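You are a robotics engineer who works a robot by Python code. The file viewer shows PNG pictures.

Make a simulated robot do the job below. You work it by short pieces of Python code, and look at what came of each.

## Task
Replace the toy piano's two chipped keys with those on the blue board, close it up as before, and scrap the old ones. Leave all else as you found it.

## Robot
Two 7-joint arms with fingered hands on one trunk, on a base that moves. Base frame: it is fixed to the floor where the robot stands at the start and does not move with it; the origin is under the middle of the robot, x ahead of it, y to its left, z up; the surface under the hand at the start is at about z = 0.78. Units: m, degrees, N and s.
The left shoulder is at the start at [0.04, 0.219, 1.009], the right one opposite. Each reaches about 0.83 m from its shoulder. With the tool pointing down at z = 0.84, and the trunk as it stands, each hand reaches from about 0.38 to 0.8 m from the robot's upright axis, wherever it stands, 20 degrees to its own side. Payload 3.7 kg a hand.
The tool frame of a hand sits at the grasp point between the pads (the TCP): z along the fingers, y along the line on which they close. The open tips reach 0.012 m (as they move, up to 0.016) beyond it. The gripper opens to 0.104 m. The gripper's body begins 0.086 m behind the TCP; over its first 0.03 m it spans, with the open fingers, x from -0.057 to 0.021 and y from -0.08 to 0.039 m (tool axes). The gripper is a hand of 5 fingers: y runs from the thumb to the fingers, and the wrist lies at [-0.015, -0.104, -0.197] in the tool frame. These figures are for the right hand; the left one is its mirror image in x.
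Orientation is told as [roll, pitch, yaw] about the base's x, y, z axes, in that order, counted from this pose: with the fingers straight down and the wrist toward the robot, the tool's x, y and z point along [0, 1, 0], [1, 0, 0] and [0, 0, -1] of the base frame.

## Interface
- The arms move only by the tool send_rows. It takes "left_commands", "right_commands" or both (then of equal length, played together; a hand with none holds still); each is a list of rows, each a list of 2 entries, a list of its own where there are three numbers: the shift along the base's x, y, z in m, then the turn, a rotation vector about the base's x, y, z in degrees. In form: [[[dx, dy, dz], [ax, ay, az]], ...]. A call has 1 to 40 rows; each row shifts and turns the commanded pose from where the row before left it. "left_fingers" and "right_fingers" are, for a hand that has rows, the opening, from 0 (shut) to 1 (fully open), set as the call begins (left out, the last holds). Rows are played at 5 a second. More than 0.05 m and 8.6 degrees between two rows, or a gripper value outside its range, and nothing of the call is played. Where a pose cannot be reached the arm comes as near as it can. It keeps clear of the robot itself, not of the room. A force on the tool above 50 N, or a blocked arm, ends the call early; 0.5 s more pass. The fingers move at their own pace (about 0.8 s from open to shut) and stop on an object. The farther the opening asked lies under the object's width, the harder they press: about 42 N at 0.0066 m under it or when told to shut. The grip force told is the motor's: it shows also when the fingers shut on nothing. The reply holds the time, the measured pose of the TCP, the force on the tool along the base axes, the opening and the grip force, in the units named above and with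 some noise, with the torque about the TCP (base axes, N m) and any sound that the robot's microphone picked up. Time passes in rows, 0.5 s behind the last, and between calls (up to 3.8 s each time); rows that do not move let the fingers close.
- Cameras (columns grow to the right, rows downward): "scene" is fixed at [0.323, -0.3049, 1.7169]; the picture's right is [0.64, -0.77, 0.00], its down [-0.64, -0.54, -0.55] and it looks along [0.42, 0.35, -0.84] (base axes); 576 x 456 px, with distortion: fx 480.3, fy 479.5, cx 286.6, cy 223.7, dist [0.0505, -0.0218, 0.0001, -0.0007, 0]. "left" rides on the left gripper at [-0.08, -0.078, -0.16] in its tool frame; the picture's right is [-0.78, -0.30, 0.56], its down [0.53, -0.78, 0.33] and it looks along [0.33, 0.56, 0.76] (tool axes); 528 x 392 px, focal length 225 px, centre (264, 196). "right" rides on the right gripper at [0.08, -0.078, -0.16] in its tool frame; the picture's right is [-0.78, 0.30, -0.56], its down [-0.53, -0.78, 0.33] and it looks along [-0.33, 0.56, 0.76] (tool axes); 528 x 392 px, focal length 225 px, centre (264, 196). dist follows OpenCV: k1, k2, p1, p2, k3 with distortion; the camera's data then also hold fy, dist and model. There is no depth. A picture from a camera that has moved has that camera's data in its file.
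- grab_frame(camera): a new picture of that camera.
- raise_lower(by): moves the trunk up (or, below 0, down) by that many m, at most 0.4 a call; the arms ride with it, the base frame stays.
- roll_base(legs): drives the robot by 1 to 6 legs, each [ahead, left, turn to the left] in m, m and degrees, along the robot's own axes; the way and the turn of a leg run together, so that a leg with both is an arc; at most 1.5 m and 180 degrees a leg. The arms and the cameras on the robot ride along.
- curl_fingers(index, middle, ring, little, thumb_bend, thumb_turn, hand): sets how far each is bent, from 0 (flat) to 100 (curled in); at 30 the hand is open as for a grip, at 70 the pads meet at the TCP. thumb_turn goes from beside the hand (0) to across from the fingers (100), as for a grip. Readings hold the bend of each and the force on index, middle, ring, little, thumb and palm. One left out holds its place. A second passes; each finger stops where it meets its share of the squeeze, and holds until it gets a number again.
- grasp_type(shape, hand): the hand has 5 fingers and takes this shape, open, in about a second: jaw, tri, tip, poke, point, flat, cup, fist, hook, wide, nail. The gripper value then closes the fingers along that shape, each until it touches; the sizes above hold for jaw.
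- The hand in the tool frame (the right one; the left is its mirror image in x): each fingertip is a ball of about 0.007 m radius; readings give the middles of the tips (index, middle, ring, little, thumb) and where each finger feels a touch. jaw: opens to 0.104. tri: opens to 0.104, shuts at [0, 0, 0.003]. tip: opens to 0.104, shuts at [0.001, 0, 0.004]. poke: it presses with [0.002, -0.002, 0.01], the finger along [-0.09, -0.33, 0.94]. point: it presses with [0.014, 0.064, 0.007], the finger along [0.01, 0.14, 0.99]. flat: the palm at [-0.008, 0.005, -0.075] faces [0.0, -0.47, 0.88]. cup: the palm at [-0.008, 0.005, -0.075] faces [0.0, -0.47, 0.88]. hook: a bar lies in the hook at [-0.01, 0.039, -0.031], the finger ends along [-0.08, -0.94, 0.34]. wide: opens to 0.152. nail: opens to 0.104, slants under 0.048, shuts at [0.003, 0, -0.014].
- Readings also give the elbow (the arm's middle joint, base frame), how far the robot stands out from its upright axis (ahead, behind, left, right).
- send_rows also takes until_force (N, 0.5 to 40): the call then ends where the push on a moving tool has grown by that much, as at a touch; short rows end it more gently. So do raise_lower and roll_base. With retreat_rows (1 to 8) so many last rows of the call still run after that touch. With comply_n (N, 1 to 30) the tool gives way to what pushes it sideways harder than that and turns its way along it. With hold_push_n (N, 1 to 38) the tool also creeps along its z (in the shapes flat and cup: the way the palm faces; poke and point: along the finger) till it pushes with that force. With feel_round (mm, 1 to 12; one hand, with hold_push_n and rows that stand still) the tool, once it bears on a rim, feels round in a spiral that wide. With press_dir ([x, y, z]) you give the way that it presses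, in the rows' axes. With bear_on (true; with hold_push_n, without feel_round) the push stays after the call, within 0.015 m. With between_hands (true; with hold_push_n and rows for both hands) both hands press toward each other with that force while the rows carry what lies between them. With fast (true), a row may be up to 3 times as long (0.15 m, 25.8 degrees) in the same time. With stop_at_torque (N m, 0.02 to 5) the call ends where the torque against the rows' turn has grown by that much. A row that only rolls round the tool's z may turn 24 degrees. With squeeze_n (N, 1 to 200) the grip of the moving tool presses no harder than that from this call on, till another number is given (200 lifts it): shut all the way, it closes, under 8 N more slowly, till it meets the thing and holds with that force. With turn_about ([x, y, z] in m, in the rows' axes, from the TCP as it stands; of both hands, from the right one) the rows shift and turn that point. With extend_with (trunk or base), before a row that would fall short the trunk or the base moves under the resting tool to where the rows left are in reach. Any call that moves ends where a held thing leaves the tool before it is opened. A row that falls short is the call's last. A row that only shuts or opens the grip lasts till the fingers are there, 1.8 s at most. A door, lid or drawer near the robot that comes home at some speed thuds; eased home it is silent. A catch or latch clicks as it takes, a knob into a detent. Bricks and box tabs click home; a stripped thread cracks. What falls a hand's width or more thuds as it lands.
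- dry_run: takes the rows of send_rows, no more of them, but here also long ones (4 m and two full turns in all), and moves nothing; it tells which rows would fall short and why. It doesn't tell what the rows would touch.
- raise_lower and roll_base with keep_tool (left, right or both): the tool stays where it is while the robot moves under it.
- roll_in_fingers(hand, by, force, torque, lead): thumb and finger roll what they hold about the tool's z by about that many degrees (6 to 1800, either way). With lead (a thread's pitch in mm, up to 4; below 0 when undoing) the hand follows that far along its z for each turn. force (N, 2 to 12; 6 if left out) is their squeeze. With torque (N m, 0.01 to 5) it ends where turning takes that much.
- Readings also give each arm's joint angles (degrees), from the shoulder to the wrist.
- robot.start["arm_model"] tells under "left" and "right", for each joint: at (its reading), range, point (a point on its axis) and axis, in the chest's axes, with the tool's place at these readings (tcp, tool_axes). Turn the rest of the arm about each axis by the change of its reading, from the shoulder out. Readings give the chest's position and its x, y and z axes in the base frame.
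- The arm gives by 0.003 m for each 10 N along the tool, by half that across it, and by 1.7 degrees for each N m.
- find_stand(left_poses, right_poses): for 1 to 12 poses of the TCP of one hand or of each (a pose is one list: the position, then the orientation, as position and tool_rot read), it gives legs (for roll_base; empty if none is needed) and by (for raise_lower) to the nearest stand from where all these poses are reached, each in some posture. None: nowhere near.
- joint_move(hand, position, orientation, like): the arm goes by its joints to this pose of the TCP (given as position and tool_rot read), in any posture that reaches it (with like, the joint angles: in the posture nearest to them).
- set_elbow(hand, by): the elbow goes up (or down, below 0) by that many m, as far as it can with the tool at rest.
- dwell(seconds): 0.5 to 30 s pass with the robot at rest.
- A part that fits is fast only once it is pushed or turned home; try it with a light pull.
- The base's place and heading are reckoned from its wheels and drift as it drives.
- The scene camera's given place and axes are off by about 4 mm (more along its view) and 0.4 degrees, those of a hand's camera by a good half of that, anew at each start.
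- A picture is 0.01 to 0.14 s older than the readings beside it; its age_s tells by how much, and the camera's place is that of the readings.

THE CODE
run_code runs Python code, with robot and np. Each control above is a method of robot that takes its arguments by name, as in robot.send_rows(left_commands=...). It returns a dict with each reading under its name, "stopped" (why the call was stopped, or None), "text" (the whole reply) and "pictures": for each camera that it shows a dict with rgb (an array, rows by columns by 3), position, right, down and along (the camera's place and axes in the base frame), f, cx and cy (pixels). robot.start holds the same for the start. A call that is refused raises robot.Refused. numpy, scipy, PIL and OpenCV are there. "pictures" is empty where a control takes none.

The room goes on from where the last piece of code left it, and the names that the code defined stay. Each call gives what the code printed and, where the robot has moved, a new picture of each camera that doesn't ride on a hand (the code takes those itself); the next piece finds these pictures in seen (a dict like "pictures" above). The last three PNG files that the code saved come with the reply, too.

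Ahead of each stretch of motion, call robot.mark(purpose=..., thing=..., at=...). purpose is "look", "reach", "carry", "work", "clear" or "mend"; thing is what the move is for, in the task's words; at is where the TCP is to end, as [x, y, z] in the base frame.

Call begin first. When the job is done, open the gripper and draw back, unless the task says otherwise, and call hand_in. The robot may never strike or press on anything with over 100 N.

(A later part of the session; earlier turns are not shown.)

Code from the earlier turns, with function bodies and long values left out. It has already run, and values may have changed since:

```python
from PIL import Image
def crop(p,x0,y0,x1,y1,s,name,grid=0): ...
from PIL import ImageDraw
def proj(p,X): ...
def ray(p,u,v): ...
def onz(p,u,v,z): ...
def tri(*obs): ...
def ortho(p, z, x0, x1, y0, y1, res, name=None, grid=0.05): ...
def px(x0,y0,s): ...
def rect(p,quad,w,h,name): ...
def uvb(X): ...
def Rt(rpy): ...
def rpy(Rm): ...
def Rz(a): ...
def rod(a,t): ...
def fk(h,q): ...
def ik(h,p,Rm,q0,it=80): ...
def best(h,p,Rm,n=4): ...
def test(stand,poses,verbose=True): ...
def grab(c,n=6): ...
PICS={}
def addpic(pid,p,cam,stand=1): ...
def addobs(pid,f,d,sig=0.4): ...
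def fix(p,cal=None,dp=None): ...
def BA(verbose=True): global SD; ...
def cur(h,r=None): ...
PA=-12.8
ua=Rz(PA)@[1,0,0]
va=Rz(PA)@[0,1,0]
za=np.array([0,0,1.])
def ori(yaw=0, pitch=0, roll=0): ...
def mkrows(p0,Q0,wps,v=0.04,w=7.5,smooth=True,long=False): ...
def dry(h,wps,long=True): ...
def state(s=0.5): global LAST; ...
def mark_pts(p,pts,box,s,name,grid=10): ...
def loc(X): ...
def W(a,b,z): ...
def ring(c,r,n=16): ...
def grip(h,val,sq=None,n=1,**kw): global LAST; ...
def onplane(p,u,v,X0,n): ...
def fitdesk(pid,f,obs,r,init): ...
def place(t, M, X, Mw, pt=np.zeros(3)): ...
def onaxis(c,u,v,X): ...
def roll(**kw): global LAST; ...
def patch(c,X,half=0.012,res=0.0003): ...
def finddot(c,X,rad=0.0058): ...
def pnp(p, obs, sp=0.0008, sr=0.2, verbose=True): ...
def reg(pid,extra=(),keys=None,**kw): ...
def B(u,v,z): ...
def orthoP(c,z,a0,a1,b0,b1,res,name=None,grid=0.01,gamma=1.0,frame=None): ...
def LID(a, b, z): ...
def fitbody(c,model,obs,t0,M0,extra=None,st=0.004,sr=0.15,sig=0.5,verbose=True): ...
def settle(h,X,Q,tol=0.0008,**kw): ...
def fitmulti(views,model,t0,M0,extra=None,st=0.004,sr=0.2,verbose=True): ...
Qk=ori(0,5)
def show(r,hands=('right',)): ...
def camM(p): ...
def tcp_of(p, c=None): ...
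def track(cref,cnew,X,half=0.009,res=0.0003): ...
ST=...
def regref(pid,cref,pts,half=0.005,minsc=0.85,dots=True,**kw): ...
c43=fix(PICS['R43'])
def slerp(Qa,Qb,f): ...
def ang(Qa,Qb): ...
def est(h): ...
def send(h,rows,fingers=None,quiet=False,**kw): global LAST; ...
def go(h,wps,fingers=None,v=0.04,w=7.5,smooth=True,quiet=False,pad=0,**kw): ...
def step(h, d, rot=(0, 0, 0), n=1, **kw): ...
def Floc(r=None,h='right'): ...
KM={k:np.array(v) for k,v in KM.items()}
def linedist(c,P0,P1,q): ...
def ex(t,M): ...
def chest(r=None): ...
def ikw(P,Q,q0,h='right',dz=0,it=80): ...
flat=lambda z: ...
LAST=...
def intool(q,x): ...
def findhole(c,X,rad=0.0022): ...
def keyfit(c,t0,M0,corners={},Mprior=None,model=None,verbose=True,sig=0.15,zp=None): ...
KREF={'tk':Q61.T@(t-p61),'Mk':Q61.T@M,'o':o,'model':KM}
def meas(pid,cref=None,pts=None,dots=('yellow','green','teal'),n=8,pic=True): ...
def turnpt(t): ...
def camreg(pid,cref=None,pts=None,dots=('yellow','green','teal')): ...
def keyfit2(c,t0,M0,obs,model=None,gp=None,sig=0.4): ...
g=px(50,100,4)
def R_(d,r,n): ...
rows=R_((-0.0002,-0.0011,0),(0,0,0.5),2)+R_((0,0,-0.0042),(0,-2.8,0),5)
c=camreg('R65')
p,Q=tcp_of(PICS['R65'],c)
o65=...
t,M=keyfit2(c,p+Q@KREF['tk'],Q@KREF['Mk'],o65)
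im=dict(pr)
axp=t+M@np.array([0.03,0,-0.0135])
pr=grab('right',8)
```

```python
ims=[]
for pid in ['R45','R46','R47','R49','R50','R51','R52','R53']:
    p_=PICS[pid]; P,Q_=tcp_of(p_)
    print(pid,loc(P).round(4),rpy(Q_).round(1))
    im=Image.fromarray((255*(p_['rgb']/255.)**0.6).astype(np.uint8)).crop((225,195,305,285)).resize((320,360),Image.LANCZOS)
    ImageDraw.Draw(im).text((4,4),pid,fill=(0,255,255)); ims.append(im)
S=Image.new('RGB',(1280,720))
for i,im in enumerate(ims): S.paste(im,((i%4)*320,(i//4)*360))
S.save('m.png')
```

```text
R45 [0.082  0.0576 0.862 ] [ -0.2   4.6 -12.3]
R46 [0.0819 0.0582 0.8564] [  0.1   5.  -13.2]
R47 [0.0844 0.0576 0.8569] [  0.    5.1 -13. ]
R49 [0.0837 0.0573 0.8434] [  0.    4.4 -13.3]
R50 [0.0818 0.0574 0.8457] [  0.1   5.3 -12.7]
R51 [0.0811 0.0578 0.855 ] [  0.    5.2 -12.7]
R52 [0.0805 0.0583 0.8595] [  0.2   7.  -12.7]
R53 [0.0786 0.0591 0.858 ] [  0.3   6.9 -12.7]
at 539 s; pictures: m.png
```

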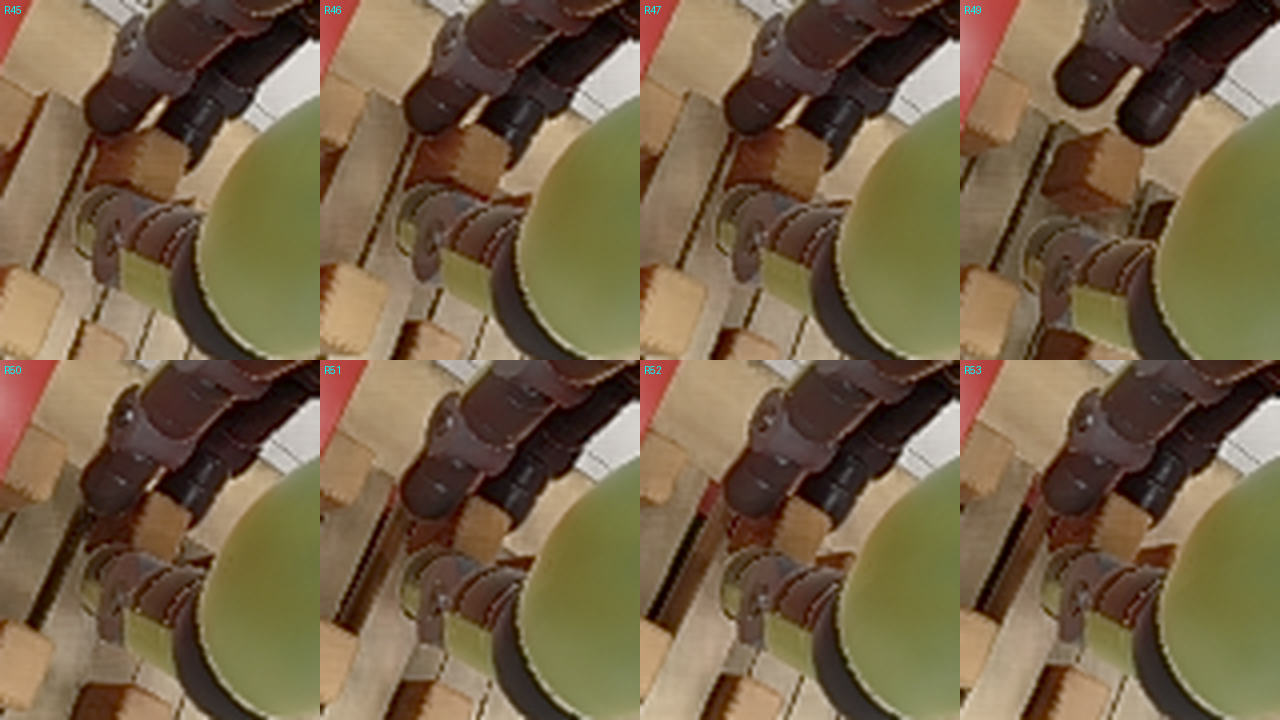

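```python
p_=PICS['R49']; im=dict(p_); im['rgb']=(255*(p_['rgb']/255.)**0.6).astype(np.uint8)
c49=regref('R49',c43,ST,dots=False); P,Q_=tcp_of(p_,c49); print(loc(P).round(4),rpy(Q_).round(1))
hp=[W(a,b,0.848) for a in (0.0765,0.089) for b in (0.0525,0.0635)]+[W(0.089,0.0635,0.8268),W(0.0765,0.0635,0.8268)]
tips=[P+Q_@np.array(f) for f in ([0.0088,0.0185,0.0035],[-0.0088,0.0185,0.004],[0,-0.019,0.0025])]
mark_pts(dict(c49,rgb=im['rgb']),hp+tips,(225,195,305,285),11,'r.png')
print(Q_.T@(W(0.083,0.058,0.848)-P))
p_=PICS['R66']; im=dict(p_); im['rgb']=(255*(p_['rgb']/255.)**0.6).astype(np.uint8)
c_=fix(p_); P,Q_=tcp_of(p_)
mark_pts(dict(c_,rgb=im['rgb']),[P+Q_@np.array(f) for f in LAST['right_fingertips']],(225,195,305,285),11,'r2.png')
```

```text
pnp n=9 dpos [ 0.1 -0.4 -1.2] drot [ 0.09  0.03 -0.1 ] err [0.5 0.3 0.2 0.1 0.1 0.2 0.2 0.2 0.4]
[0.0842 0.057  0.8423] [  0.    4.3 -13.1]
[ 0.001  -0.0016 -0.0056]
at 539 s; pictures: r.png, r2.png
```

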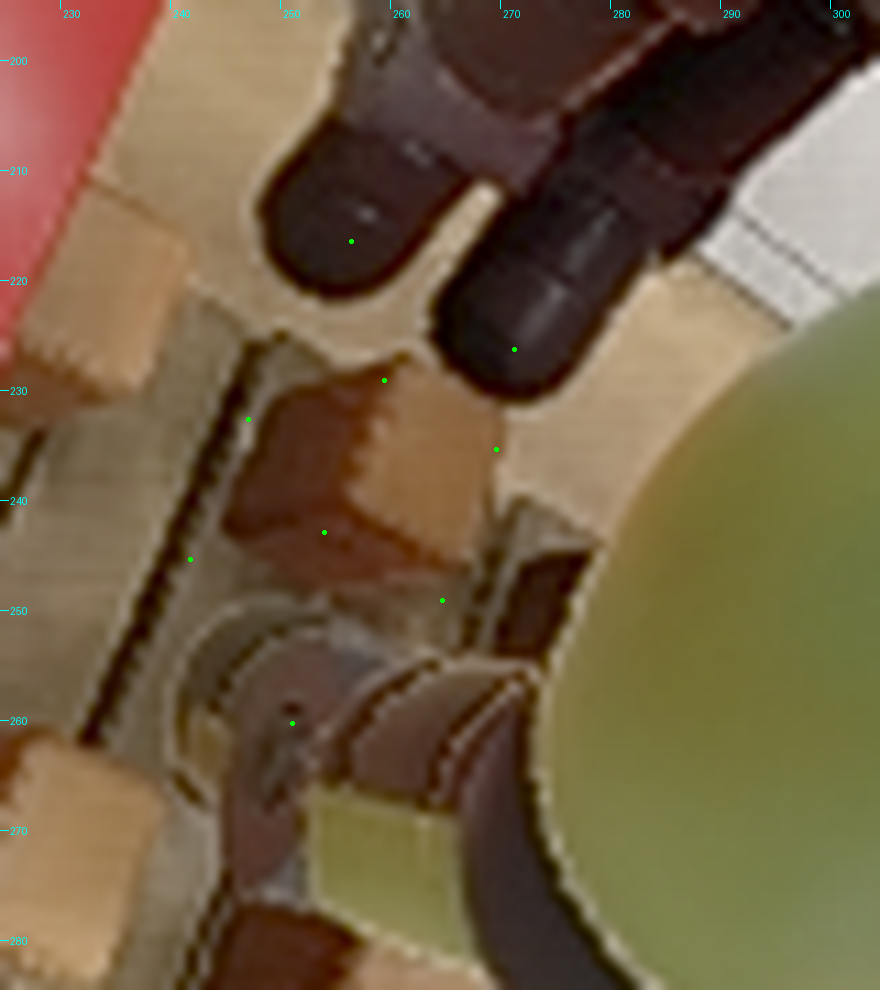

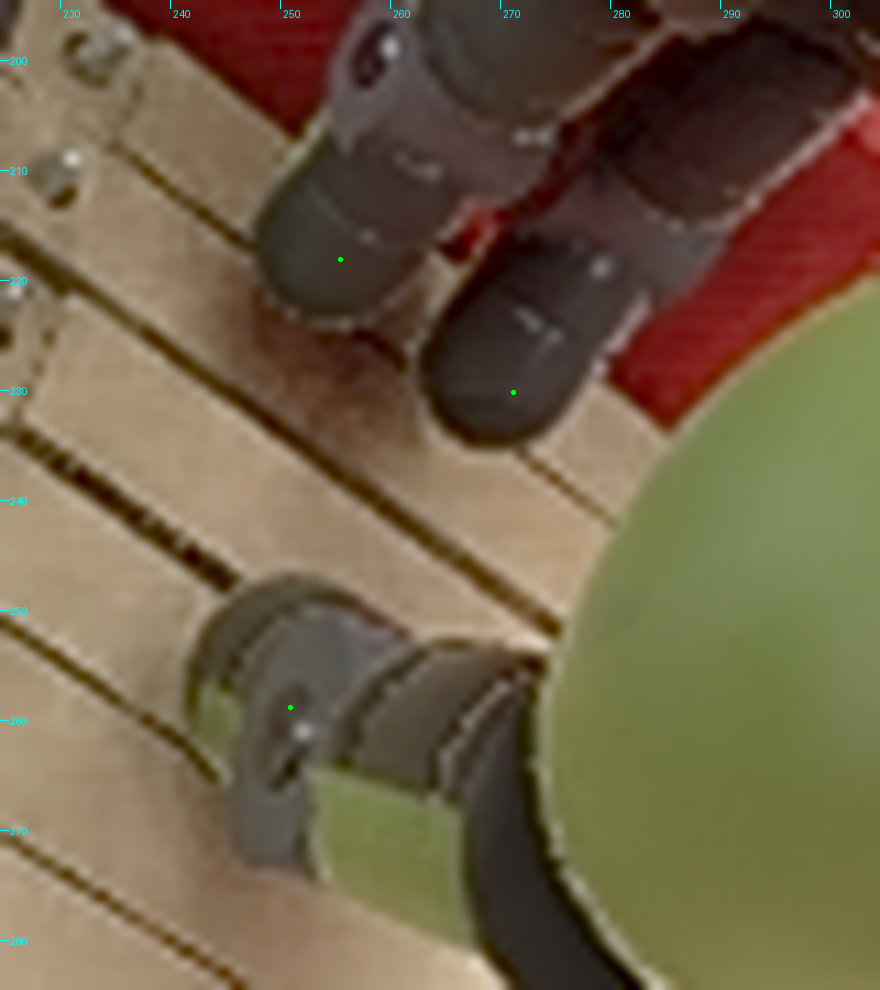

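```python
pt,Qt=cur('right')
Ph=W(0.0835,-0.038,0.8445)
robot.mark(purpose='clear',thing='new orange key',at=list(W(-0.012,0.045,0.90)))
go('right',[(pt-0.003*va+0.012*za,None,0.008),(W(-0.012,0.045,0.90),ori(88,-6),0.03)],quiet=True)
robot.mark(purpose='reach',thing='chipped blue key',at=list(Ph))
go('right',[(W(0.06,-0.025,0.915),ori(15,3)),(Ph+[0,0,0.045],Qk,0.02),(Ph+[0,0,0.022],Qk,0.012)],fingers=0.22,w=8,pad=1)
pr=grab('right',10); addpic('R67',pr,'right'); cr=fix(PICS['R67'])
ps=grab('scene',10); addpic('S67',ps,'scene')
crop(pr,0,0,528,392,2,'r0.png')
im=dict(cr); im['rgb']=(255*(pr['rgb']/255.)**0.7).astype(np.uint8)
mark_pts(im,[W(a,b,0.848) for a in (0.0765,0.089) for b in (-0.0425,-0.0315)],(190,185,310,305),8,'r.png')
```

```text
stopped: None t 543.8
  right pos [0.8604, 0.0356, 0.8645] loc [ 0.0833 -0.0381  0.8645] rot [0.2, 5.2, -13.0] F [-0.3, -0.2, 0.1] gap 0.0245 grip 0.0 ff [0.0, 0.1, 0.1, 0.0, 0.1, 0.1]
   q [78.3, 53.6, -61.5, 92.7, 53.3, -97.0, 64.8] elbow(bench) [ 0.637 -0.021  0.978] chest z 1.0092
at 544 s; pictures: scene, r0.png, r.png
```

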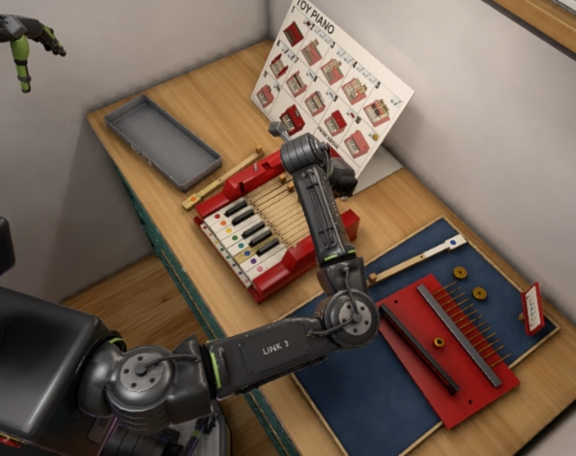

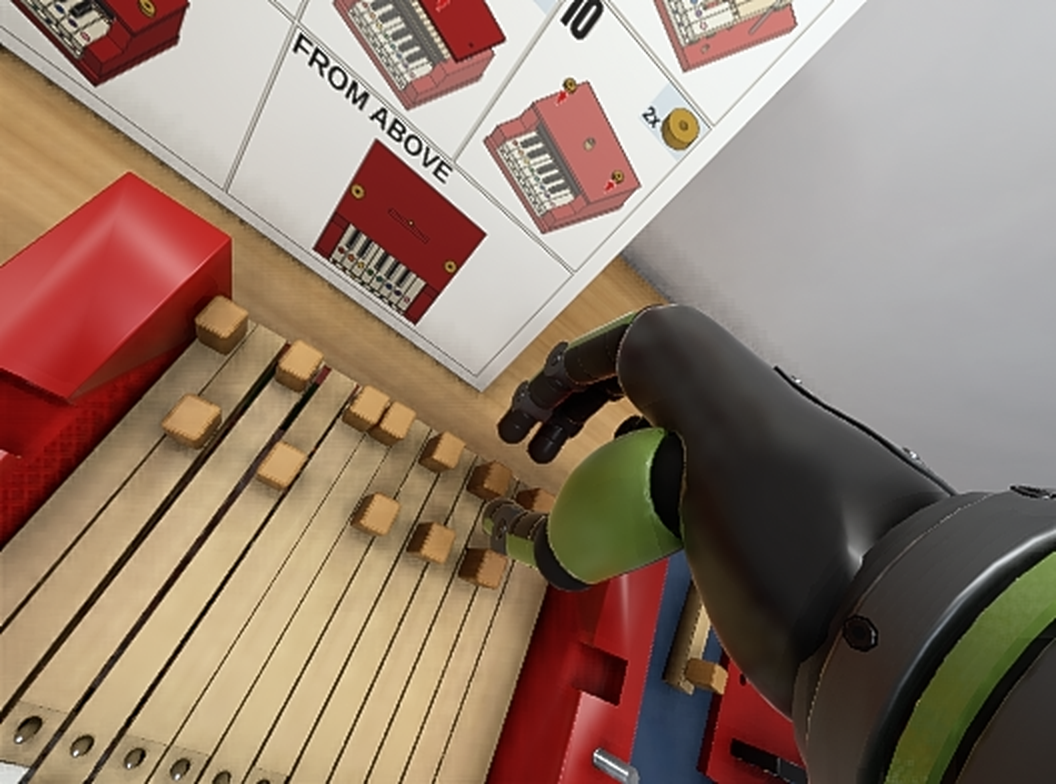

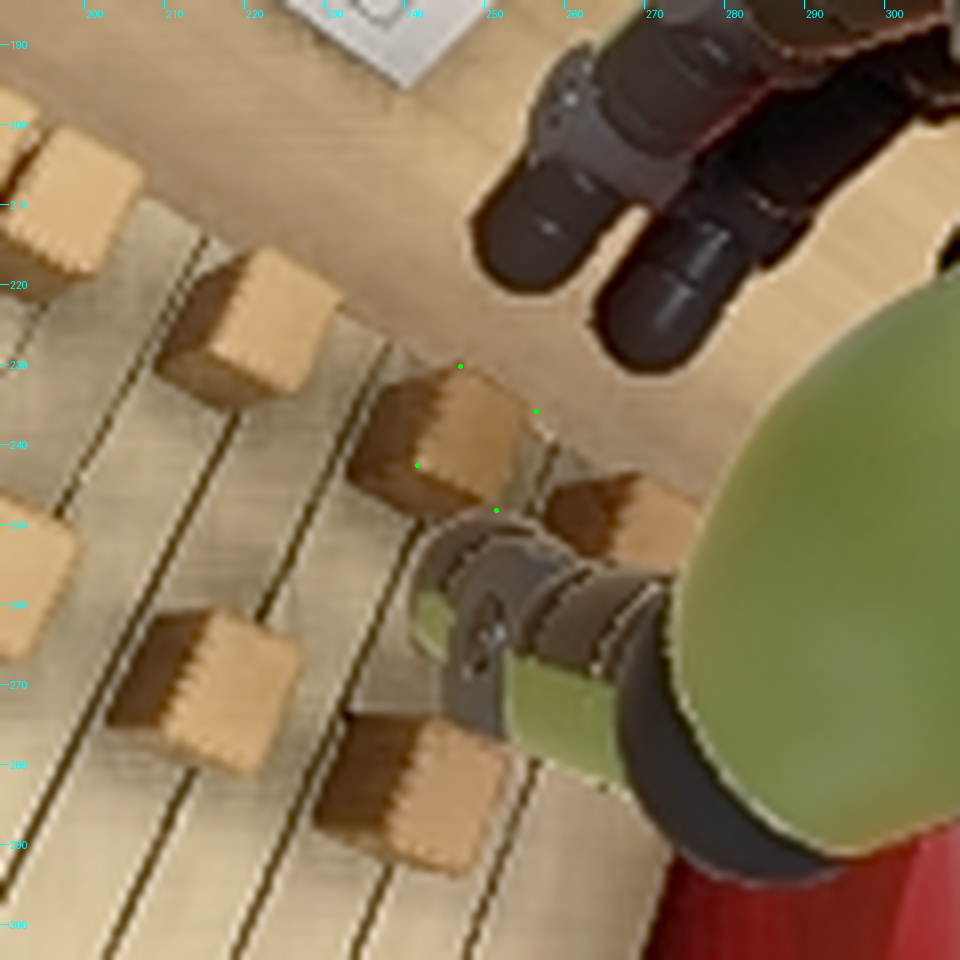

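```python
g=px(190,185,8); P,Q_=tcp_of(PICS['R67'])
Hc=np.mean([onz(cr,*g(*q),0.848) for q in [(455,368),(527,410),(495,500),(415,458)]],0)
print('hammer',loc(Hc).round(4),'tcp',loc(P).round(4))
d=loc(Hc)-loc(P)
da=d[0]+0.0002-0.0005; db=d[1]-0.0010; dz=0.8440-P[2]
print(da,db,dz)
step('right',(da,db,dz),n=5,until_force=3)
pr=grab('right',10); addpic('R68',pr,'right'); cr=fix(PICS['R68'])
c68=regref('R68',fix(PICS['R67']),[W(a,b,0.848) for a,b in ((0.047,0.003),(0.047,0.044),(0.047,0.073),(0.083,0.016),(0.083,0.058),(0.083,-0.010))],dots=False)
P,Q_=tcp_of(PICS['R68'],c68); print(loc(P).round(4),'hammer in tool',(Q_.T@(Hc-P)).round(4))
im=dict(c68); im['rgb']=(255*(pr['rgb']/255.)**0.6).astype(np.uint8)
mark_pts(im,[Hc+a*ua+b*va for a in (-0.006,0.006) for b in (-0.0055,0.0055)],(225,195,305,285),11,'r.png')
```

```text
hammer [ 0.0829 -0.0362  0.848 ] tcp [ 0.0815 -0.038   0.8663]
0.0010710363148961986 0.0007368391029246657 -0.0222505728091118
stopped: None t 545.2
  right pos [0.8607, 0.035, 0.8426] loc [ 0.0837 -0.0386  0.8426] rot [0.1, 5.2, -12.9] F [0.2, -0.3, 0.7] gap 0.0245 grip 0.2 ff [0.1, 0.0, 0.1, 0.1, 0.1, 0.0]
   q [75.7, 53.9, -61.9, 93.1, 52.0, -94.6, 65.7] elbow(bench) [ 0.639 -0.027  0.966] chest z 1.0091
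pnp n=6 dpos [-0.4  0.4  0.5] drot [ 0.01 -0.05  0.03] err [0.2 0.2 0.  0.4 0.  0.1]
[ 0.0826 -0.0373  0.844 ] hammer in tool [ 0.001  -0.0001 -0.004 ]
at 545 s; pictures: scene, r.png
```

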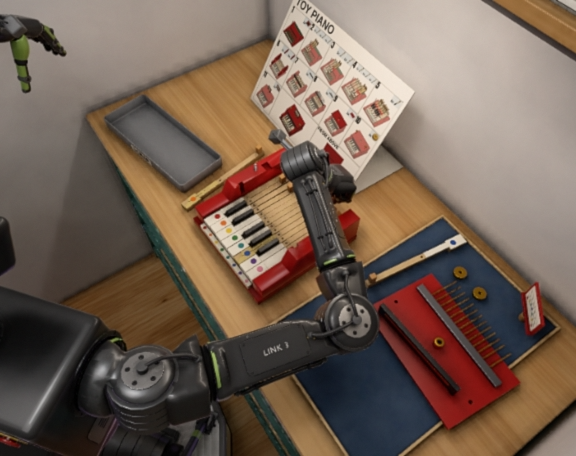

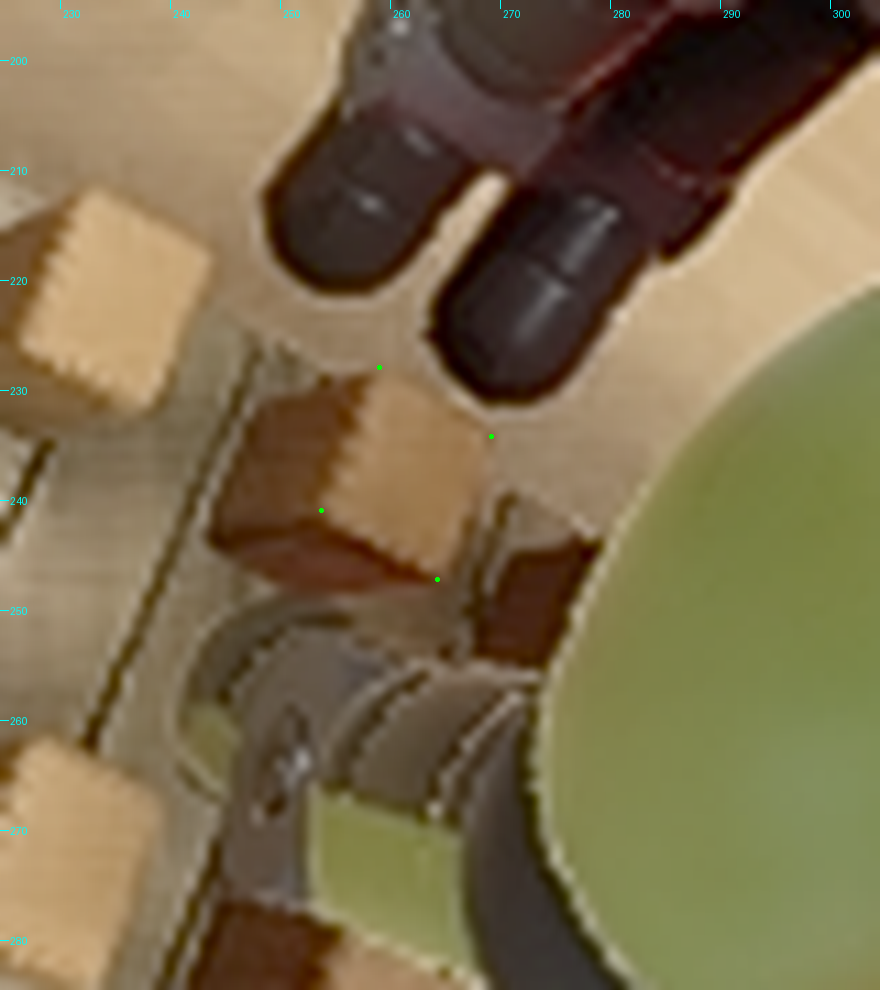

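```python
grip('right',0.0,sq=10,n=3)
print(Floc(),LAST['right_torque'])
pr=grab('right',8); addpic('R69',pr,'right')
im=dict(pr); im['rgb']=(255*(pr['rgb']/255.)**0.6).astype(np.uint8)
crop(im,225,195,305,285,10,'r.png')
```

```text
stopped: None t 547.1
  right pos [0.8606, 0.035, 0.8427] loc [ 0.0836 -0.0386  0.8427] rot [0.1, 5.1, -13.0] F [0.09, 0.18, 0.04] gap 0.0097 grip 8.6 ff [3.6, 3.9, 0.0, 0.1, 6.9, 0.0]
   q [75.7, 53.9, -61.9, 93.1, 52.0, -94.6, 65.8] elbow(bench) [ 0.639 -0.027  0.966] chest z 1.0091
   touch [[0.0079, 0.0064, 0.0035], [-0.0052, 0.0059, 0.0037], None, None, [-0.0005, -0.0079, 0.0018]]
   tips [[0.009, 0.0096, 0.0037], [-0.009, 0.0096, 0.0037], [-0.0245, -0.0073, -0.063], [-0.036, -0.0074, -0.0692], [0.0003, -0.0141, 0.0029]]
[0.05 0.2  0.04] [0.01, -0.05, 0.0]
at 547 s; pictures: scene, r.png
```

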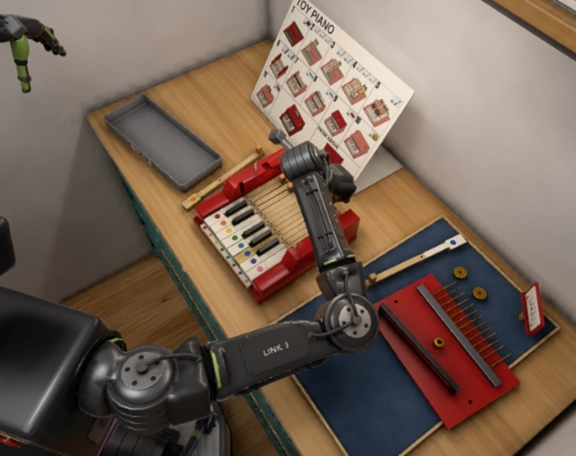

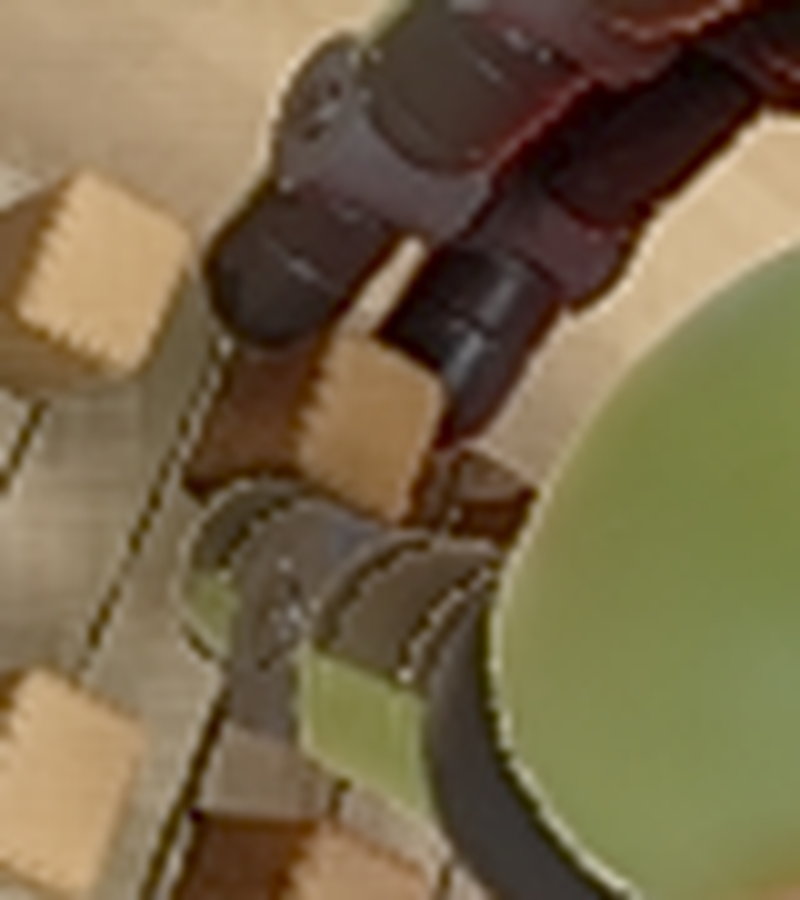

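```python
robot.mark(purpose='carry',thing='chipped blue key',at=list(W(0.0835,-0.038,0.88)))
ta=[float(x) for x in (-0.128*ua-0.024*za)]
step('right',(0,0,0.008),(0,0.8,0),n=4,turn_about=ta,until_force=3.5)
print(Floc(),LAST['right_torque'])
ps=grab('scene',10); addpic('S70',ps,'scene'); pr=grab('right',6); addpic('R70',pr,'right')
crop(ps,215,190,320,290,9,'s.png')
crop(pr,100,170,330,392,4,'r.png')
```

```text
stopped: None t 548.3
  right pos [0.8609, 0.0362, 0.8478] loc [ 0.0836 -0.0374  0.8478] rot [0.0, 5.9, -13.0] F [-1.7, 0.5, -0.6] gap 0.0078 grip 10.2 ff [5.0, 4.3, 0.0, 0.1, 9.1, 0.1]
   q [76.4, 53.5, -61.5, 92.2, 52.8, -95.5, 64.9] elbow(bench) [ 0.636 -0.024  0.971] chest z 1.0091
   touch [[0.007, 0.0061, 0.0047], [-0.0049, 0.0058, 0.0038], None, None, [-0.0001, -0.0081, 0.0017]]
[-1.77  0.11 -0.6 ] [0.0, -0.04, 0.02]
at 548 s; pictures: scene, s.png, r.png
```

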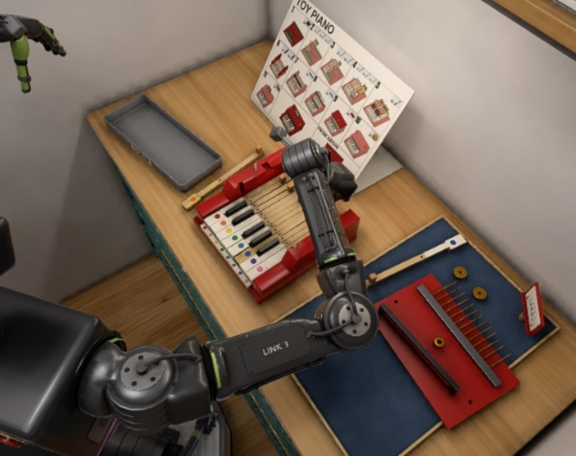

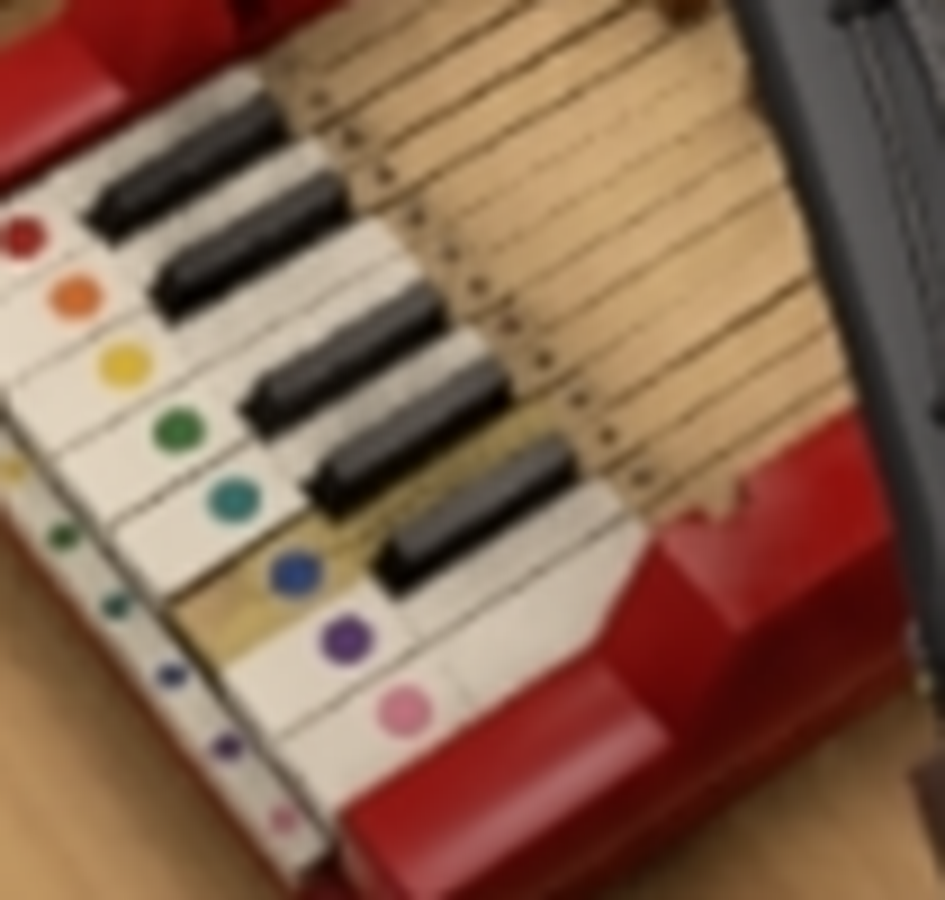

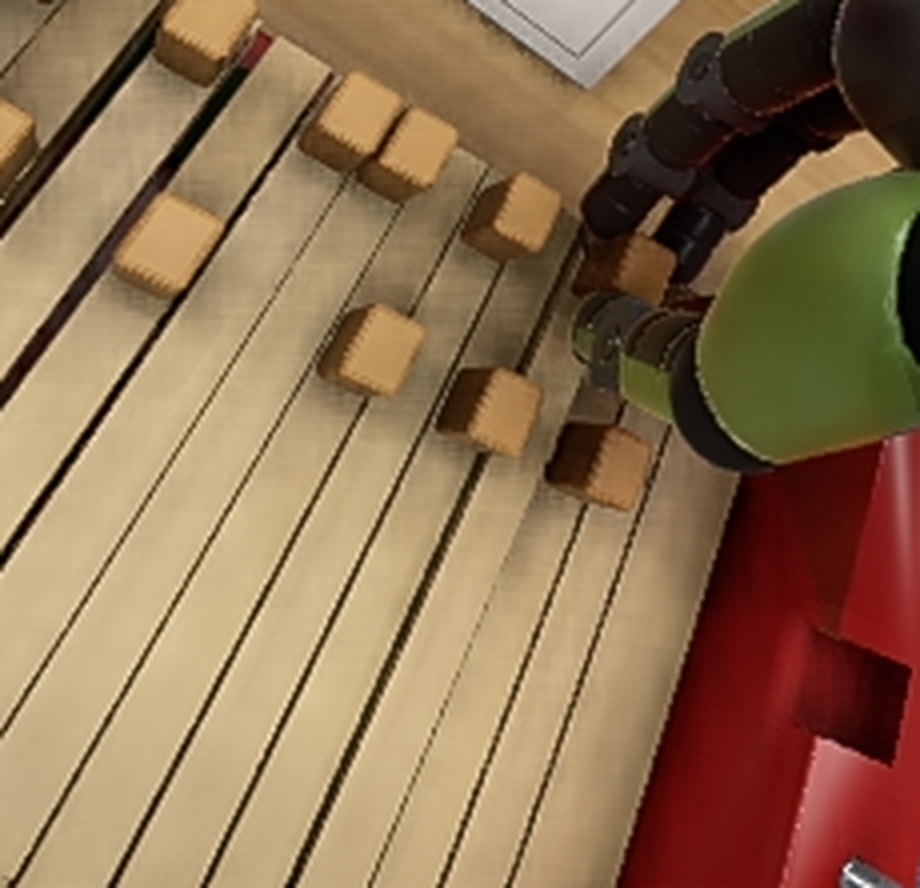

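```python
send('right',R_((-0.0014,0,0.003),(0,2.7,0),3)+R_((0,0,0),(0,0,0),2),until_force=3.5)
print(Floc(),LAST['right_torque'],LAST['right_fingertips'])
ps=grab('scene',10); addpic('S71',ps,'scene'); pr=grab('right',6); addpic('R71',pr,'right')
crop(ps,215,190,320,290,9,'s.png')
crop(pr,100,170,330,392,4,'r.png')
```

```text
stopped: None t 549.5
  right pos [0.8593, 0.0352, 0.8514] loc [ 0.0823 -0.0387  0.8514] rot [-0.1, 8.4, -13.1] F [0.37, -0.19, -0.59] gap 0.0082 grip 10.5 ff [6.0, 5.1, 0.1, 0.0, 8.6, 0.0]
   q [77.2, 52.7, -61.0, 89.9, 54.9, -96.9, 63.4] elbow(bench) [ 0.641 -0.015  0.975] chest z 1.0091
   touch [[0.0065, 0.0055, 0.005], [-0.0045, 0.0065, 0.0039], None, None, [0.0, -0.0076, 0.0032]]
[ 0.4  -0.1  -0.59] [-0.04, -0.06, -0.02] [[0.009, 0.0096, 0.0037], [-0.0091, 0.0091, 0.0036], [-0.025, -0.0035, -0.0658], [-0.0374, -0.0047, -0.0715], [0.0003, -0.0135, 0.0028]]
at 550 s; pictures: scene, s.png, r.png
```

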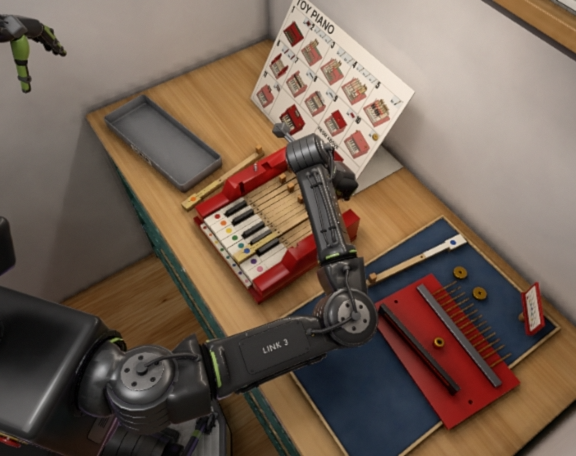

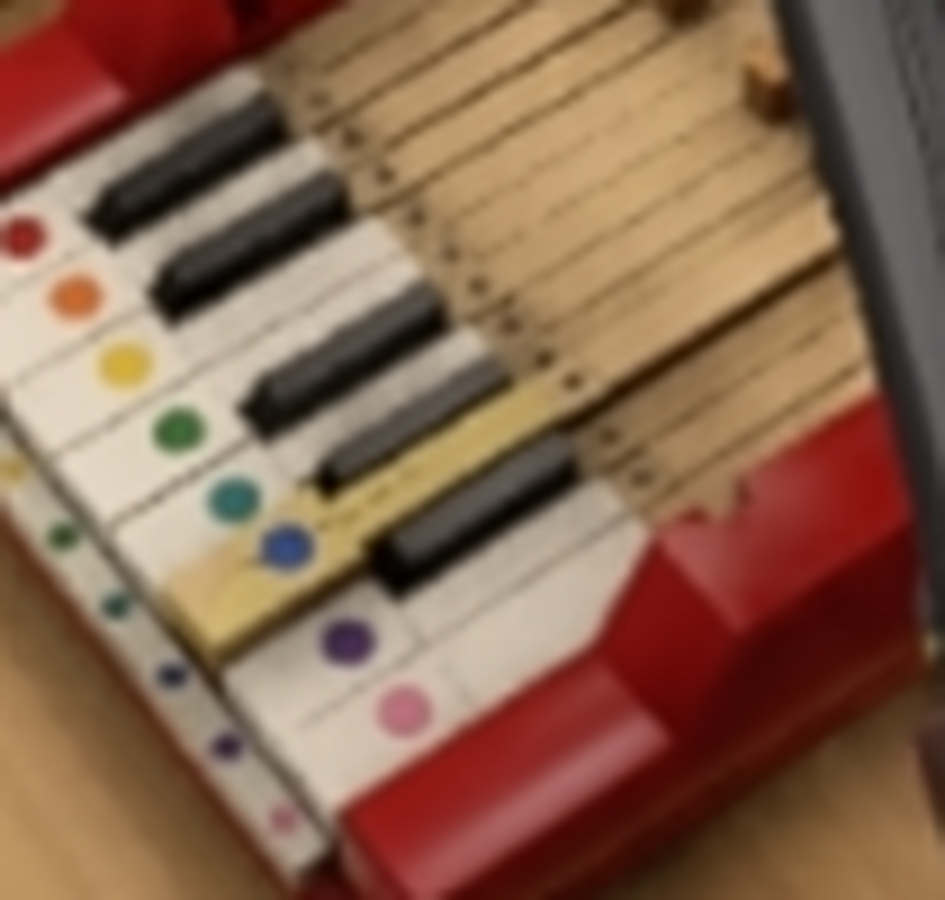

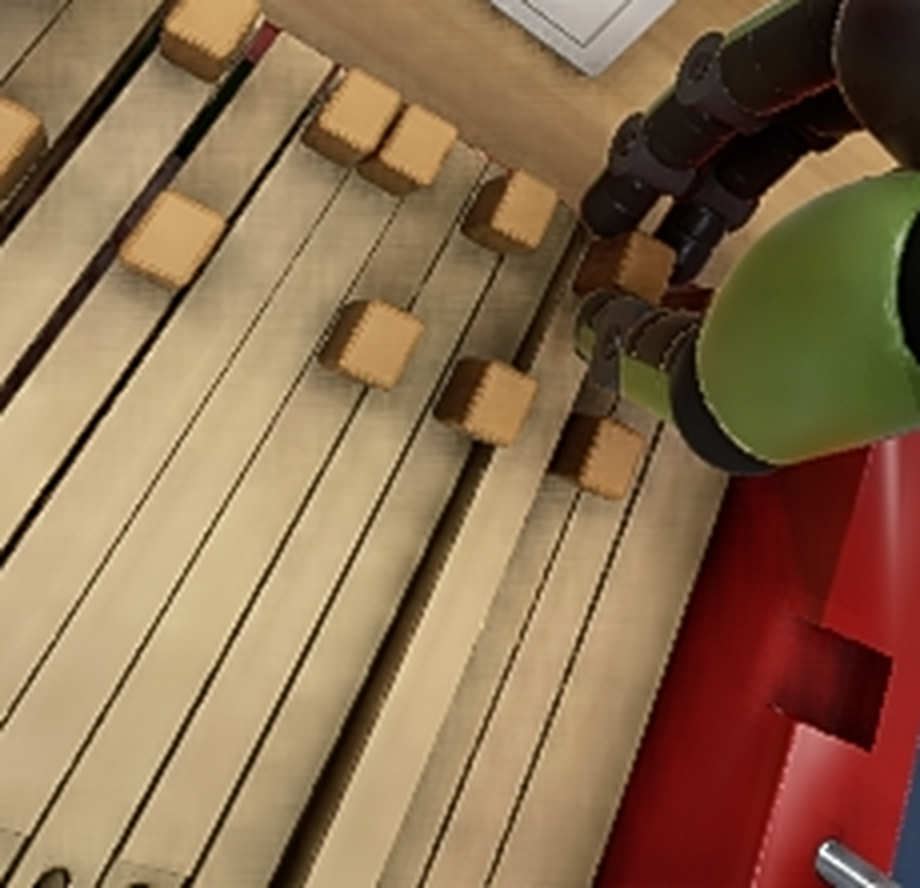

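```python
send('right',R_((0.0002,0,0.016),(0,0.5,0),5)+R_((0,0,0.024),(0,0,0),5),until_force=3.5)
print(Floc(),LAST['right_fingertips'])
ps=grab('scene',10); addpic('S72',ps,'scene'); pr=grab('right',6); addpic('R72',pr,'right')
crop(ps,215,180,320,290,9,'s.png')
crop(pr,100,170,330,392,4,'r.png')
```

```text
stopped: None t 552.0
  right pos [0.8587, 0.0366, 0.8919] loc [ 0.0814 -0.0375  0.8919] rot [-0.2, 9.3, -12.7] F [-0.5, -0.8, -0.7] gap 0.0081 grip 9.6 ff [7.1, 3.4, 0.0, 0.1, 8.0, 0.0]
   q [81.8, 50.9, -59.3, 87.2, 56.6, -101.7, 60.3] elbow(bench) [ 0.64  -0.009  0.989] chest z 1.0091
   touch [[0.0066, 0.0062, 0.0044], [-0.0045, 0.006, 0.004], None, None, [0.0004, -0.0066, 0.001]]
[-0.31 -0.89 -0.7 ] [[0.009, 0.0096, 0.0037], [-0.0076, 0.0071, 0.0036], [-0.025, -0.0035, -0.0658], [-0.0374, -0.0047, -0.0715], [-0.0022, -0.0122, 0.0022]]
at 552 s; pictures: scene, s.png, r.png
```

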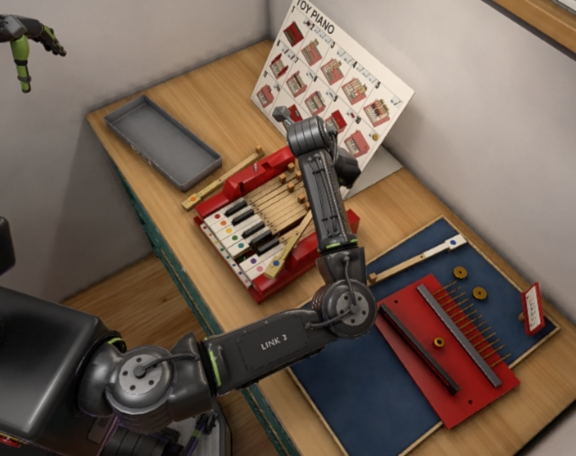

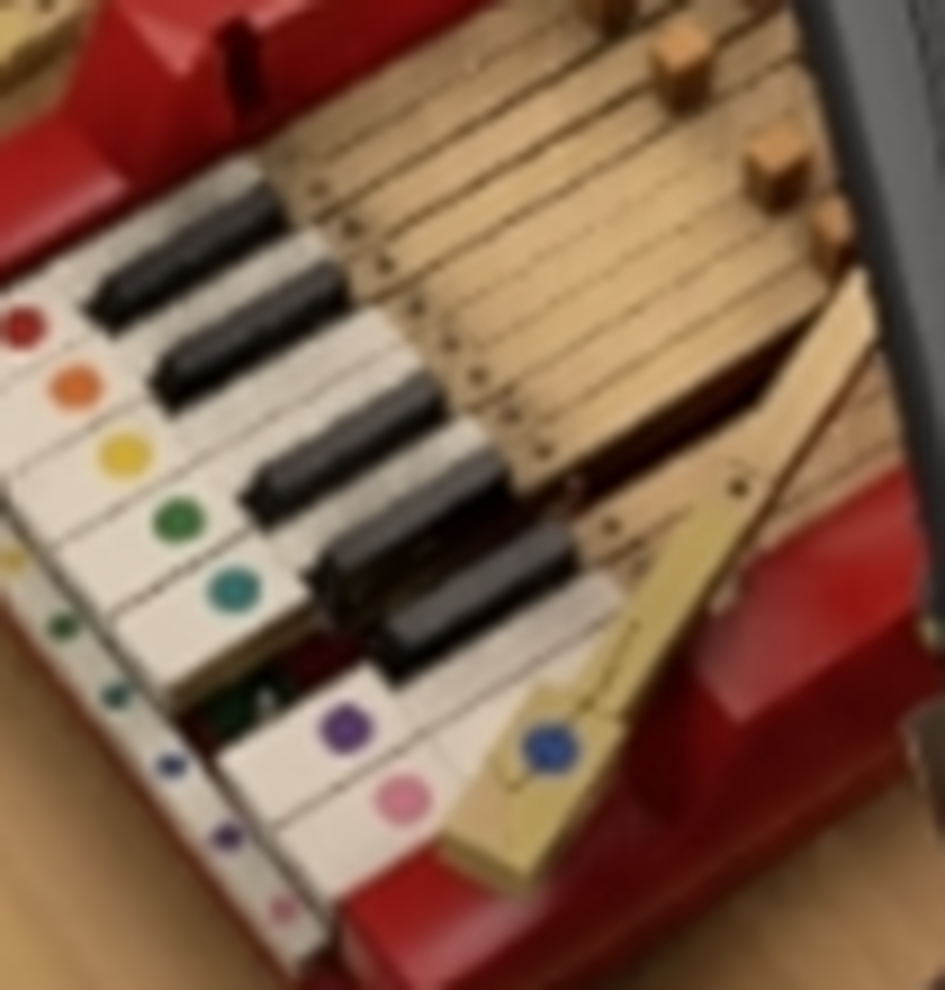

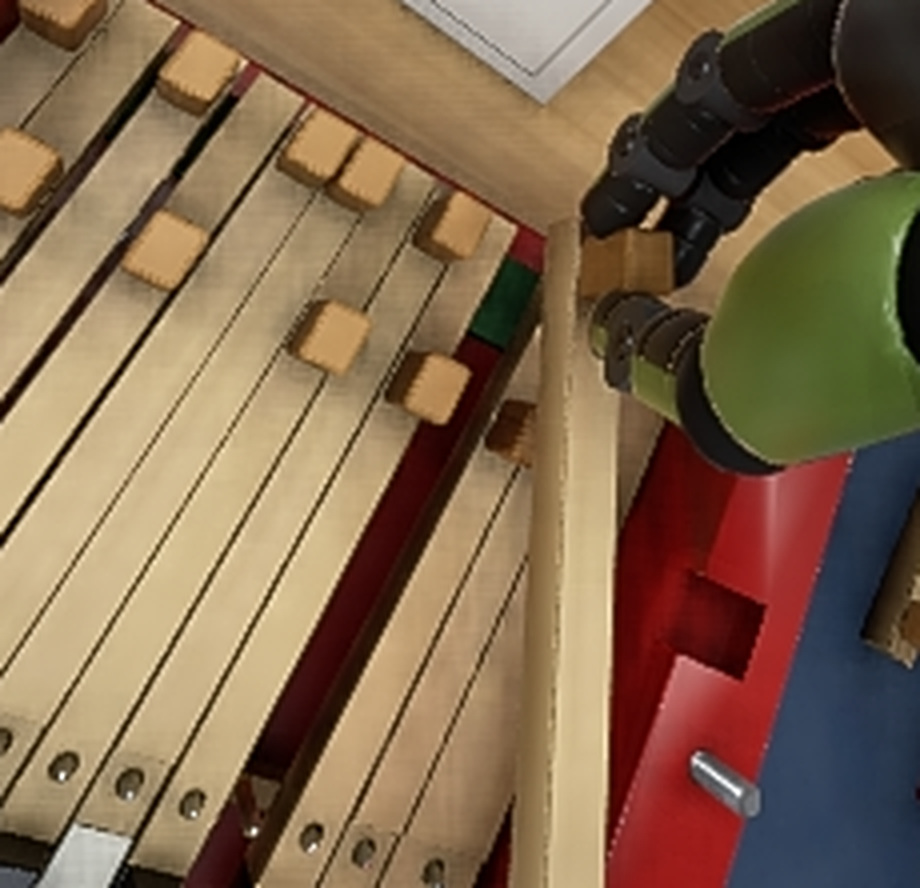

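```python
KA={k:v.copy() for k,v in KM.items()}
for k in ('dot','hfl','hfr','hrl','hrr','hfrb','hrrb'): KA[k]=KM[k]+[0,0.0018,0]
cs=fix(PICS['S72']); cr=fix(PICS['R72']); g=px(215,180,9); g4=px(100,170,4)
obs={'dot':g(550,748),'hole':g(738,487),'hfl':g(440,838),'hfr':g(520,882),'hrl':g(541,682),'hrr':g(628,718)}
pt,Qt=cur('right'); hamW=pt+Qt@np.array([0,0,-0.005])
EL=[g4(568,400),g4(552,880)]; ER=[g4(619,400),g4(607,880)]
def ex(t,M):
    o=list((t+M@KM['ham']-hamW)/0.003)
    for q in EL: o.append(linedist(cr,t+M@np.array([0.02,0.0066,0]),t+M@np.array([0.11,0.0066,0]),q)/0.7)
    for q in ER: o.append(linedist(cr,t+M@np.array([0.02,-0.0066,0]),t+M@np.array([0.11,-0.0066,0]),q)/0.7)
    o+=list((proj(cr,t+M@KM['ham'])-g4(648,262))/0.7)
    return np.array(o)
t,M=fitmulti([(cs,obs,0.4)],KA,W(-0.04,-0.08,0.875),Rz(PA+20),extra=ex,st=0.03,sr=0.5)
tk=Qt.T@(t-pt); Mk=Qt.T@M
for k in ('hfl','hfr','hole','ham'): print(k,loc(t+M@KA[k]).round(4))
Mw=Rz(-15+90)
Pp,Qp=place(tk,Mk,B(0.53,0.40,0.785+0.0135+0.0212),Mw,KM['ham'])
print(uvb(Pp),rpy(Qp))
q,e,m,el=ikw(Pp,Qp,np.array(LAST['right_joint angles'])); print(q.round(),e,m,uvb(el))
Qm=slerp(Qt,Qp,0.5)
wps=[(pt+[0,0,0.035],Qt),(B(0.66,0.36,0.93),slerp(Qt,Qp,0.6)),(Pp+[0,0,0.10],Qp),(Pp,Qp)]
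o=dry('right',wps)
for P_,Q_ in wps: print(uvb(P_),'head',uvb(P_+Q_@(tk+Mk@KA['hfl'])))
```

```text
res/sig [ 0.3  1.2  0.1 -0.  -0.1 -3.1  3.1 -2.1 -0.8 -0.   0.1  2.7  0.1 -0.3  0.3  0.   0.1  0.1  0.2  0.7  0.7  0.   2.3 -1.  -0.1  0.   1.1] 
 origin [-0.035  -0.0869  0.8829] rot [ 0.73  2.3  23.8 ] sd [0.6 0.4 1. ] [2.1 0.8 0.3]
hfl [-0.1403 -0.119   0.8875]
hfr [-0.1312 -0.1397  0.8872]
hole [-0.035  -0.0869  0.8829]
ham [ 0.0825 -0.0354  0.899 ]
[0.532 0.398 0.813] [ 0.0591  6.8999 51.3548]
[ 86.  39. -84. 123.  64. -77.  56.] 2.303919756763165e-16 21.040340592087688 [0.647 0.059 0.997]
every row is in reach
right fingertips at the last pose, as now bent (base frame): [[0.617, 0.26, 0.808], [0.628, 0.247, 0.808], [0.64, 0.234, 0.879], [0.649, 0.226, 0.884], [0.613, 0.236, 0.812]]
[0.82  0.258 0.927] head [0.602 0.168 0.922]
[0.66 0.36 0.93] head [0.545 0.154 0.919]
[0.532 0.398 0.913] head [0.517 0.163 0.898]
[0.532 0.398 0.813] head [0.517 0.163 0.798]
at 552 s; pictures: scene
```

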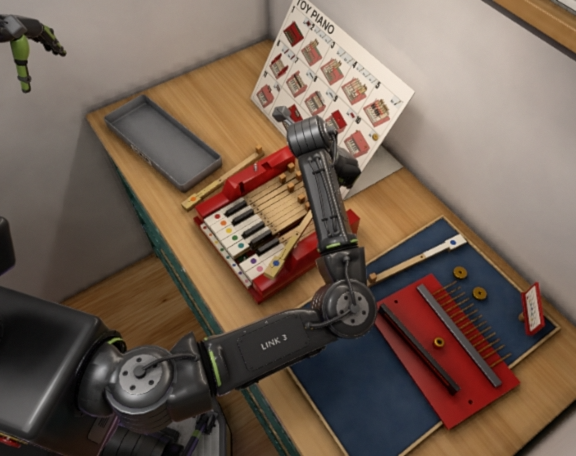

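```python
robot.mark(purpose='carry',thing='chipped blue key',at=list(Pp))
go('right',[(pt+[0,0,0.035],Qt,0.012),(B(0.66,0.36,0.93),slerp(Qt,Qp,0.6),0.02),(Pp+[0,0,0.10],Qp,0.02),(Pp+[0,0,0.055],Qp,0.015)],w=4)
print(LAST['right_fingertips'])
ps=grab('scene',10); addpic('S73',ps,'scene'); pr=grab('right',6); addpic('R73',pr,'right')
crop(ps,160,190,290,330,7,'s.png')
crop(pr,0,0,528,392,2,'r.png')
```

```text
stopped: None t 557.4
  right pos [0.6157, 0.2494, 0.8668] loc [-0.2027  0.1162  0.8668] rot [0.1, 6.8, 51.4] F [0.1, 0.1, -0.7] gap 0.0077 grip 10.0 ff [8.0, 2.1, 0.1, 0.0, 8.5, 0.0]
   q [79.1, 34.3, -62.2, 121.6, 68.6, -94.8, 50.8] elbow(bench) [0.64  0.083 0.962] chest z 1.004
   touch [[0.0069, 0.0075, 0.0041], [-0.0029, 0.005, 0.0039], None, None, [0.0014, -0.0067, 0.0026]]
[[0.0089, 0.0108, 0.0039], [-0.008, 0.0069, 0.003], [-0.025, -0.0035, -0.0658], [-0.0374, -0.0047, -0.0715], [-0.0001, -0.0121, 0.0028]]
at 557 s; pictures: scene, s.png, r.png
```

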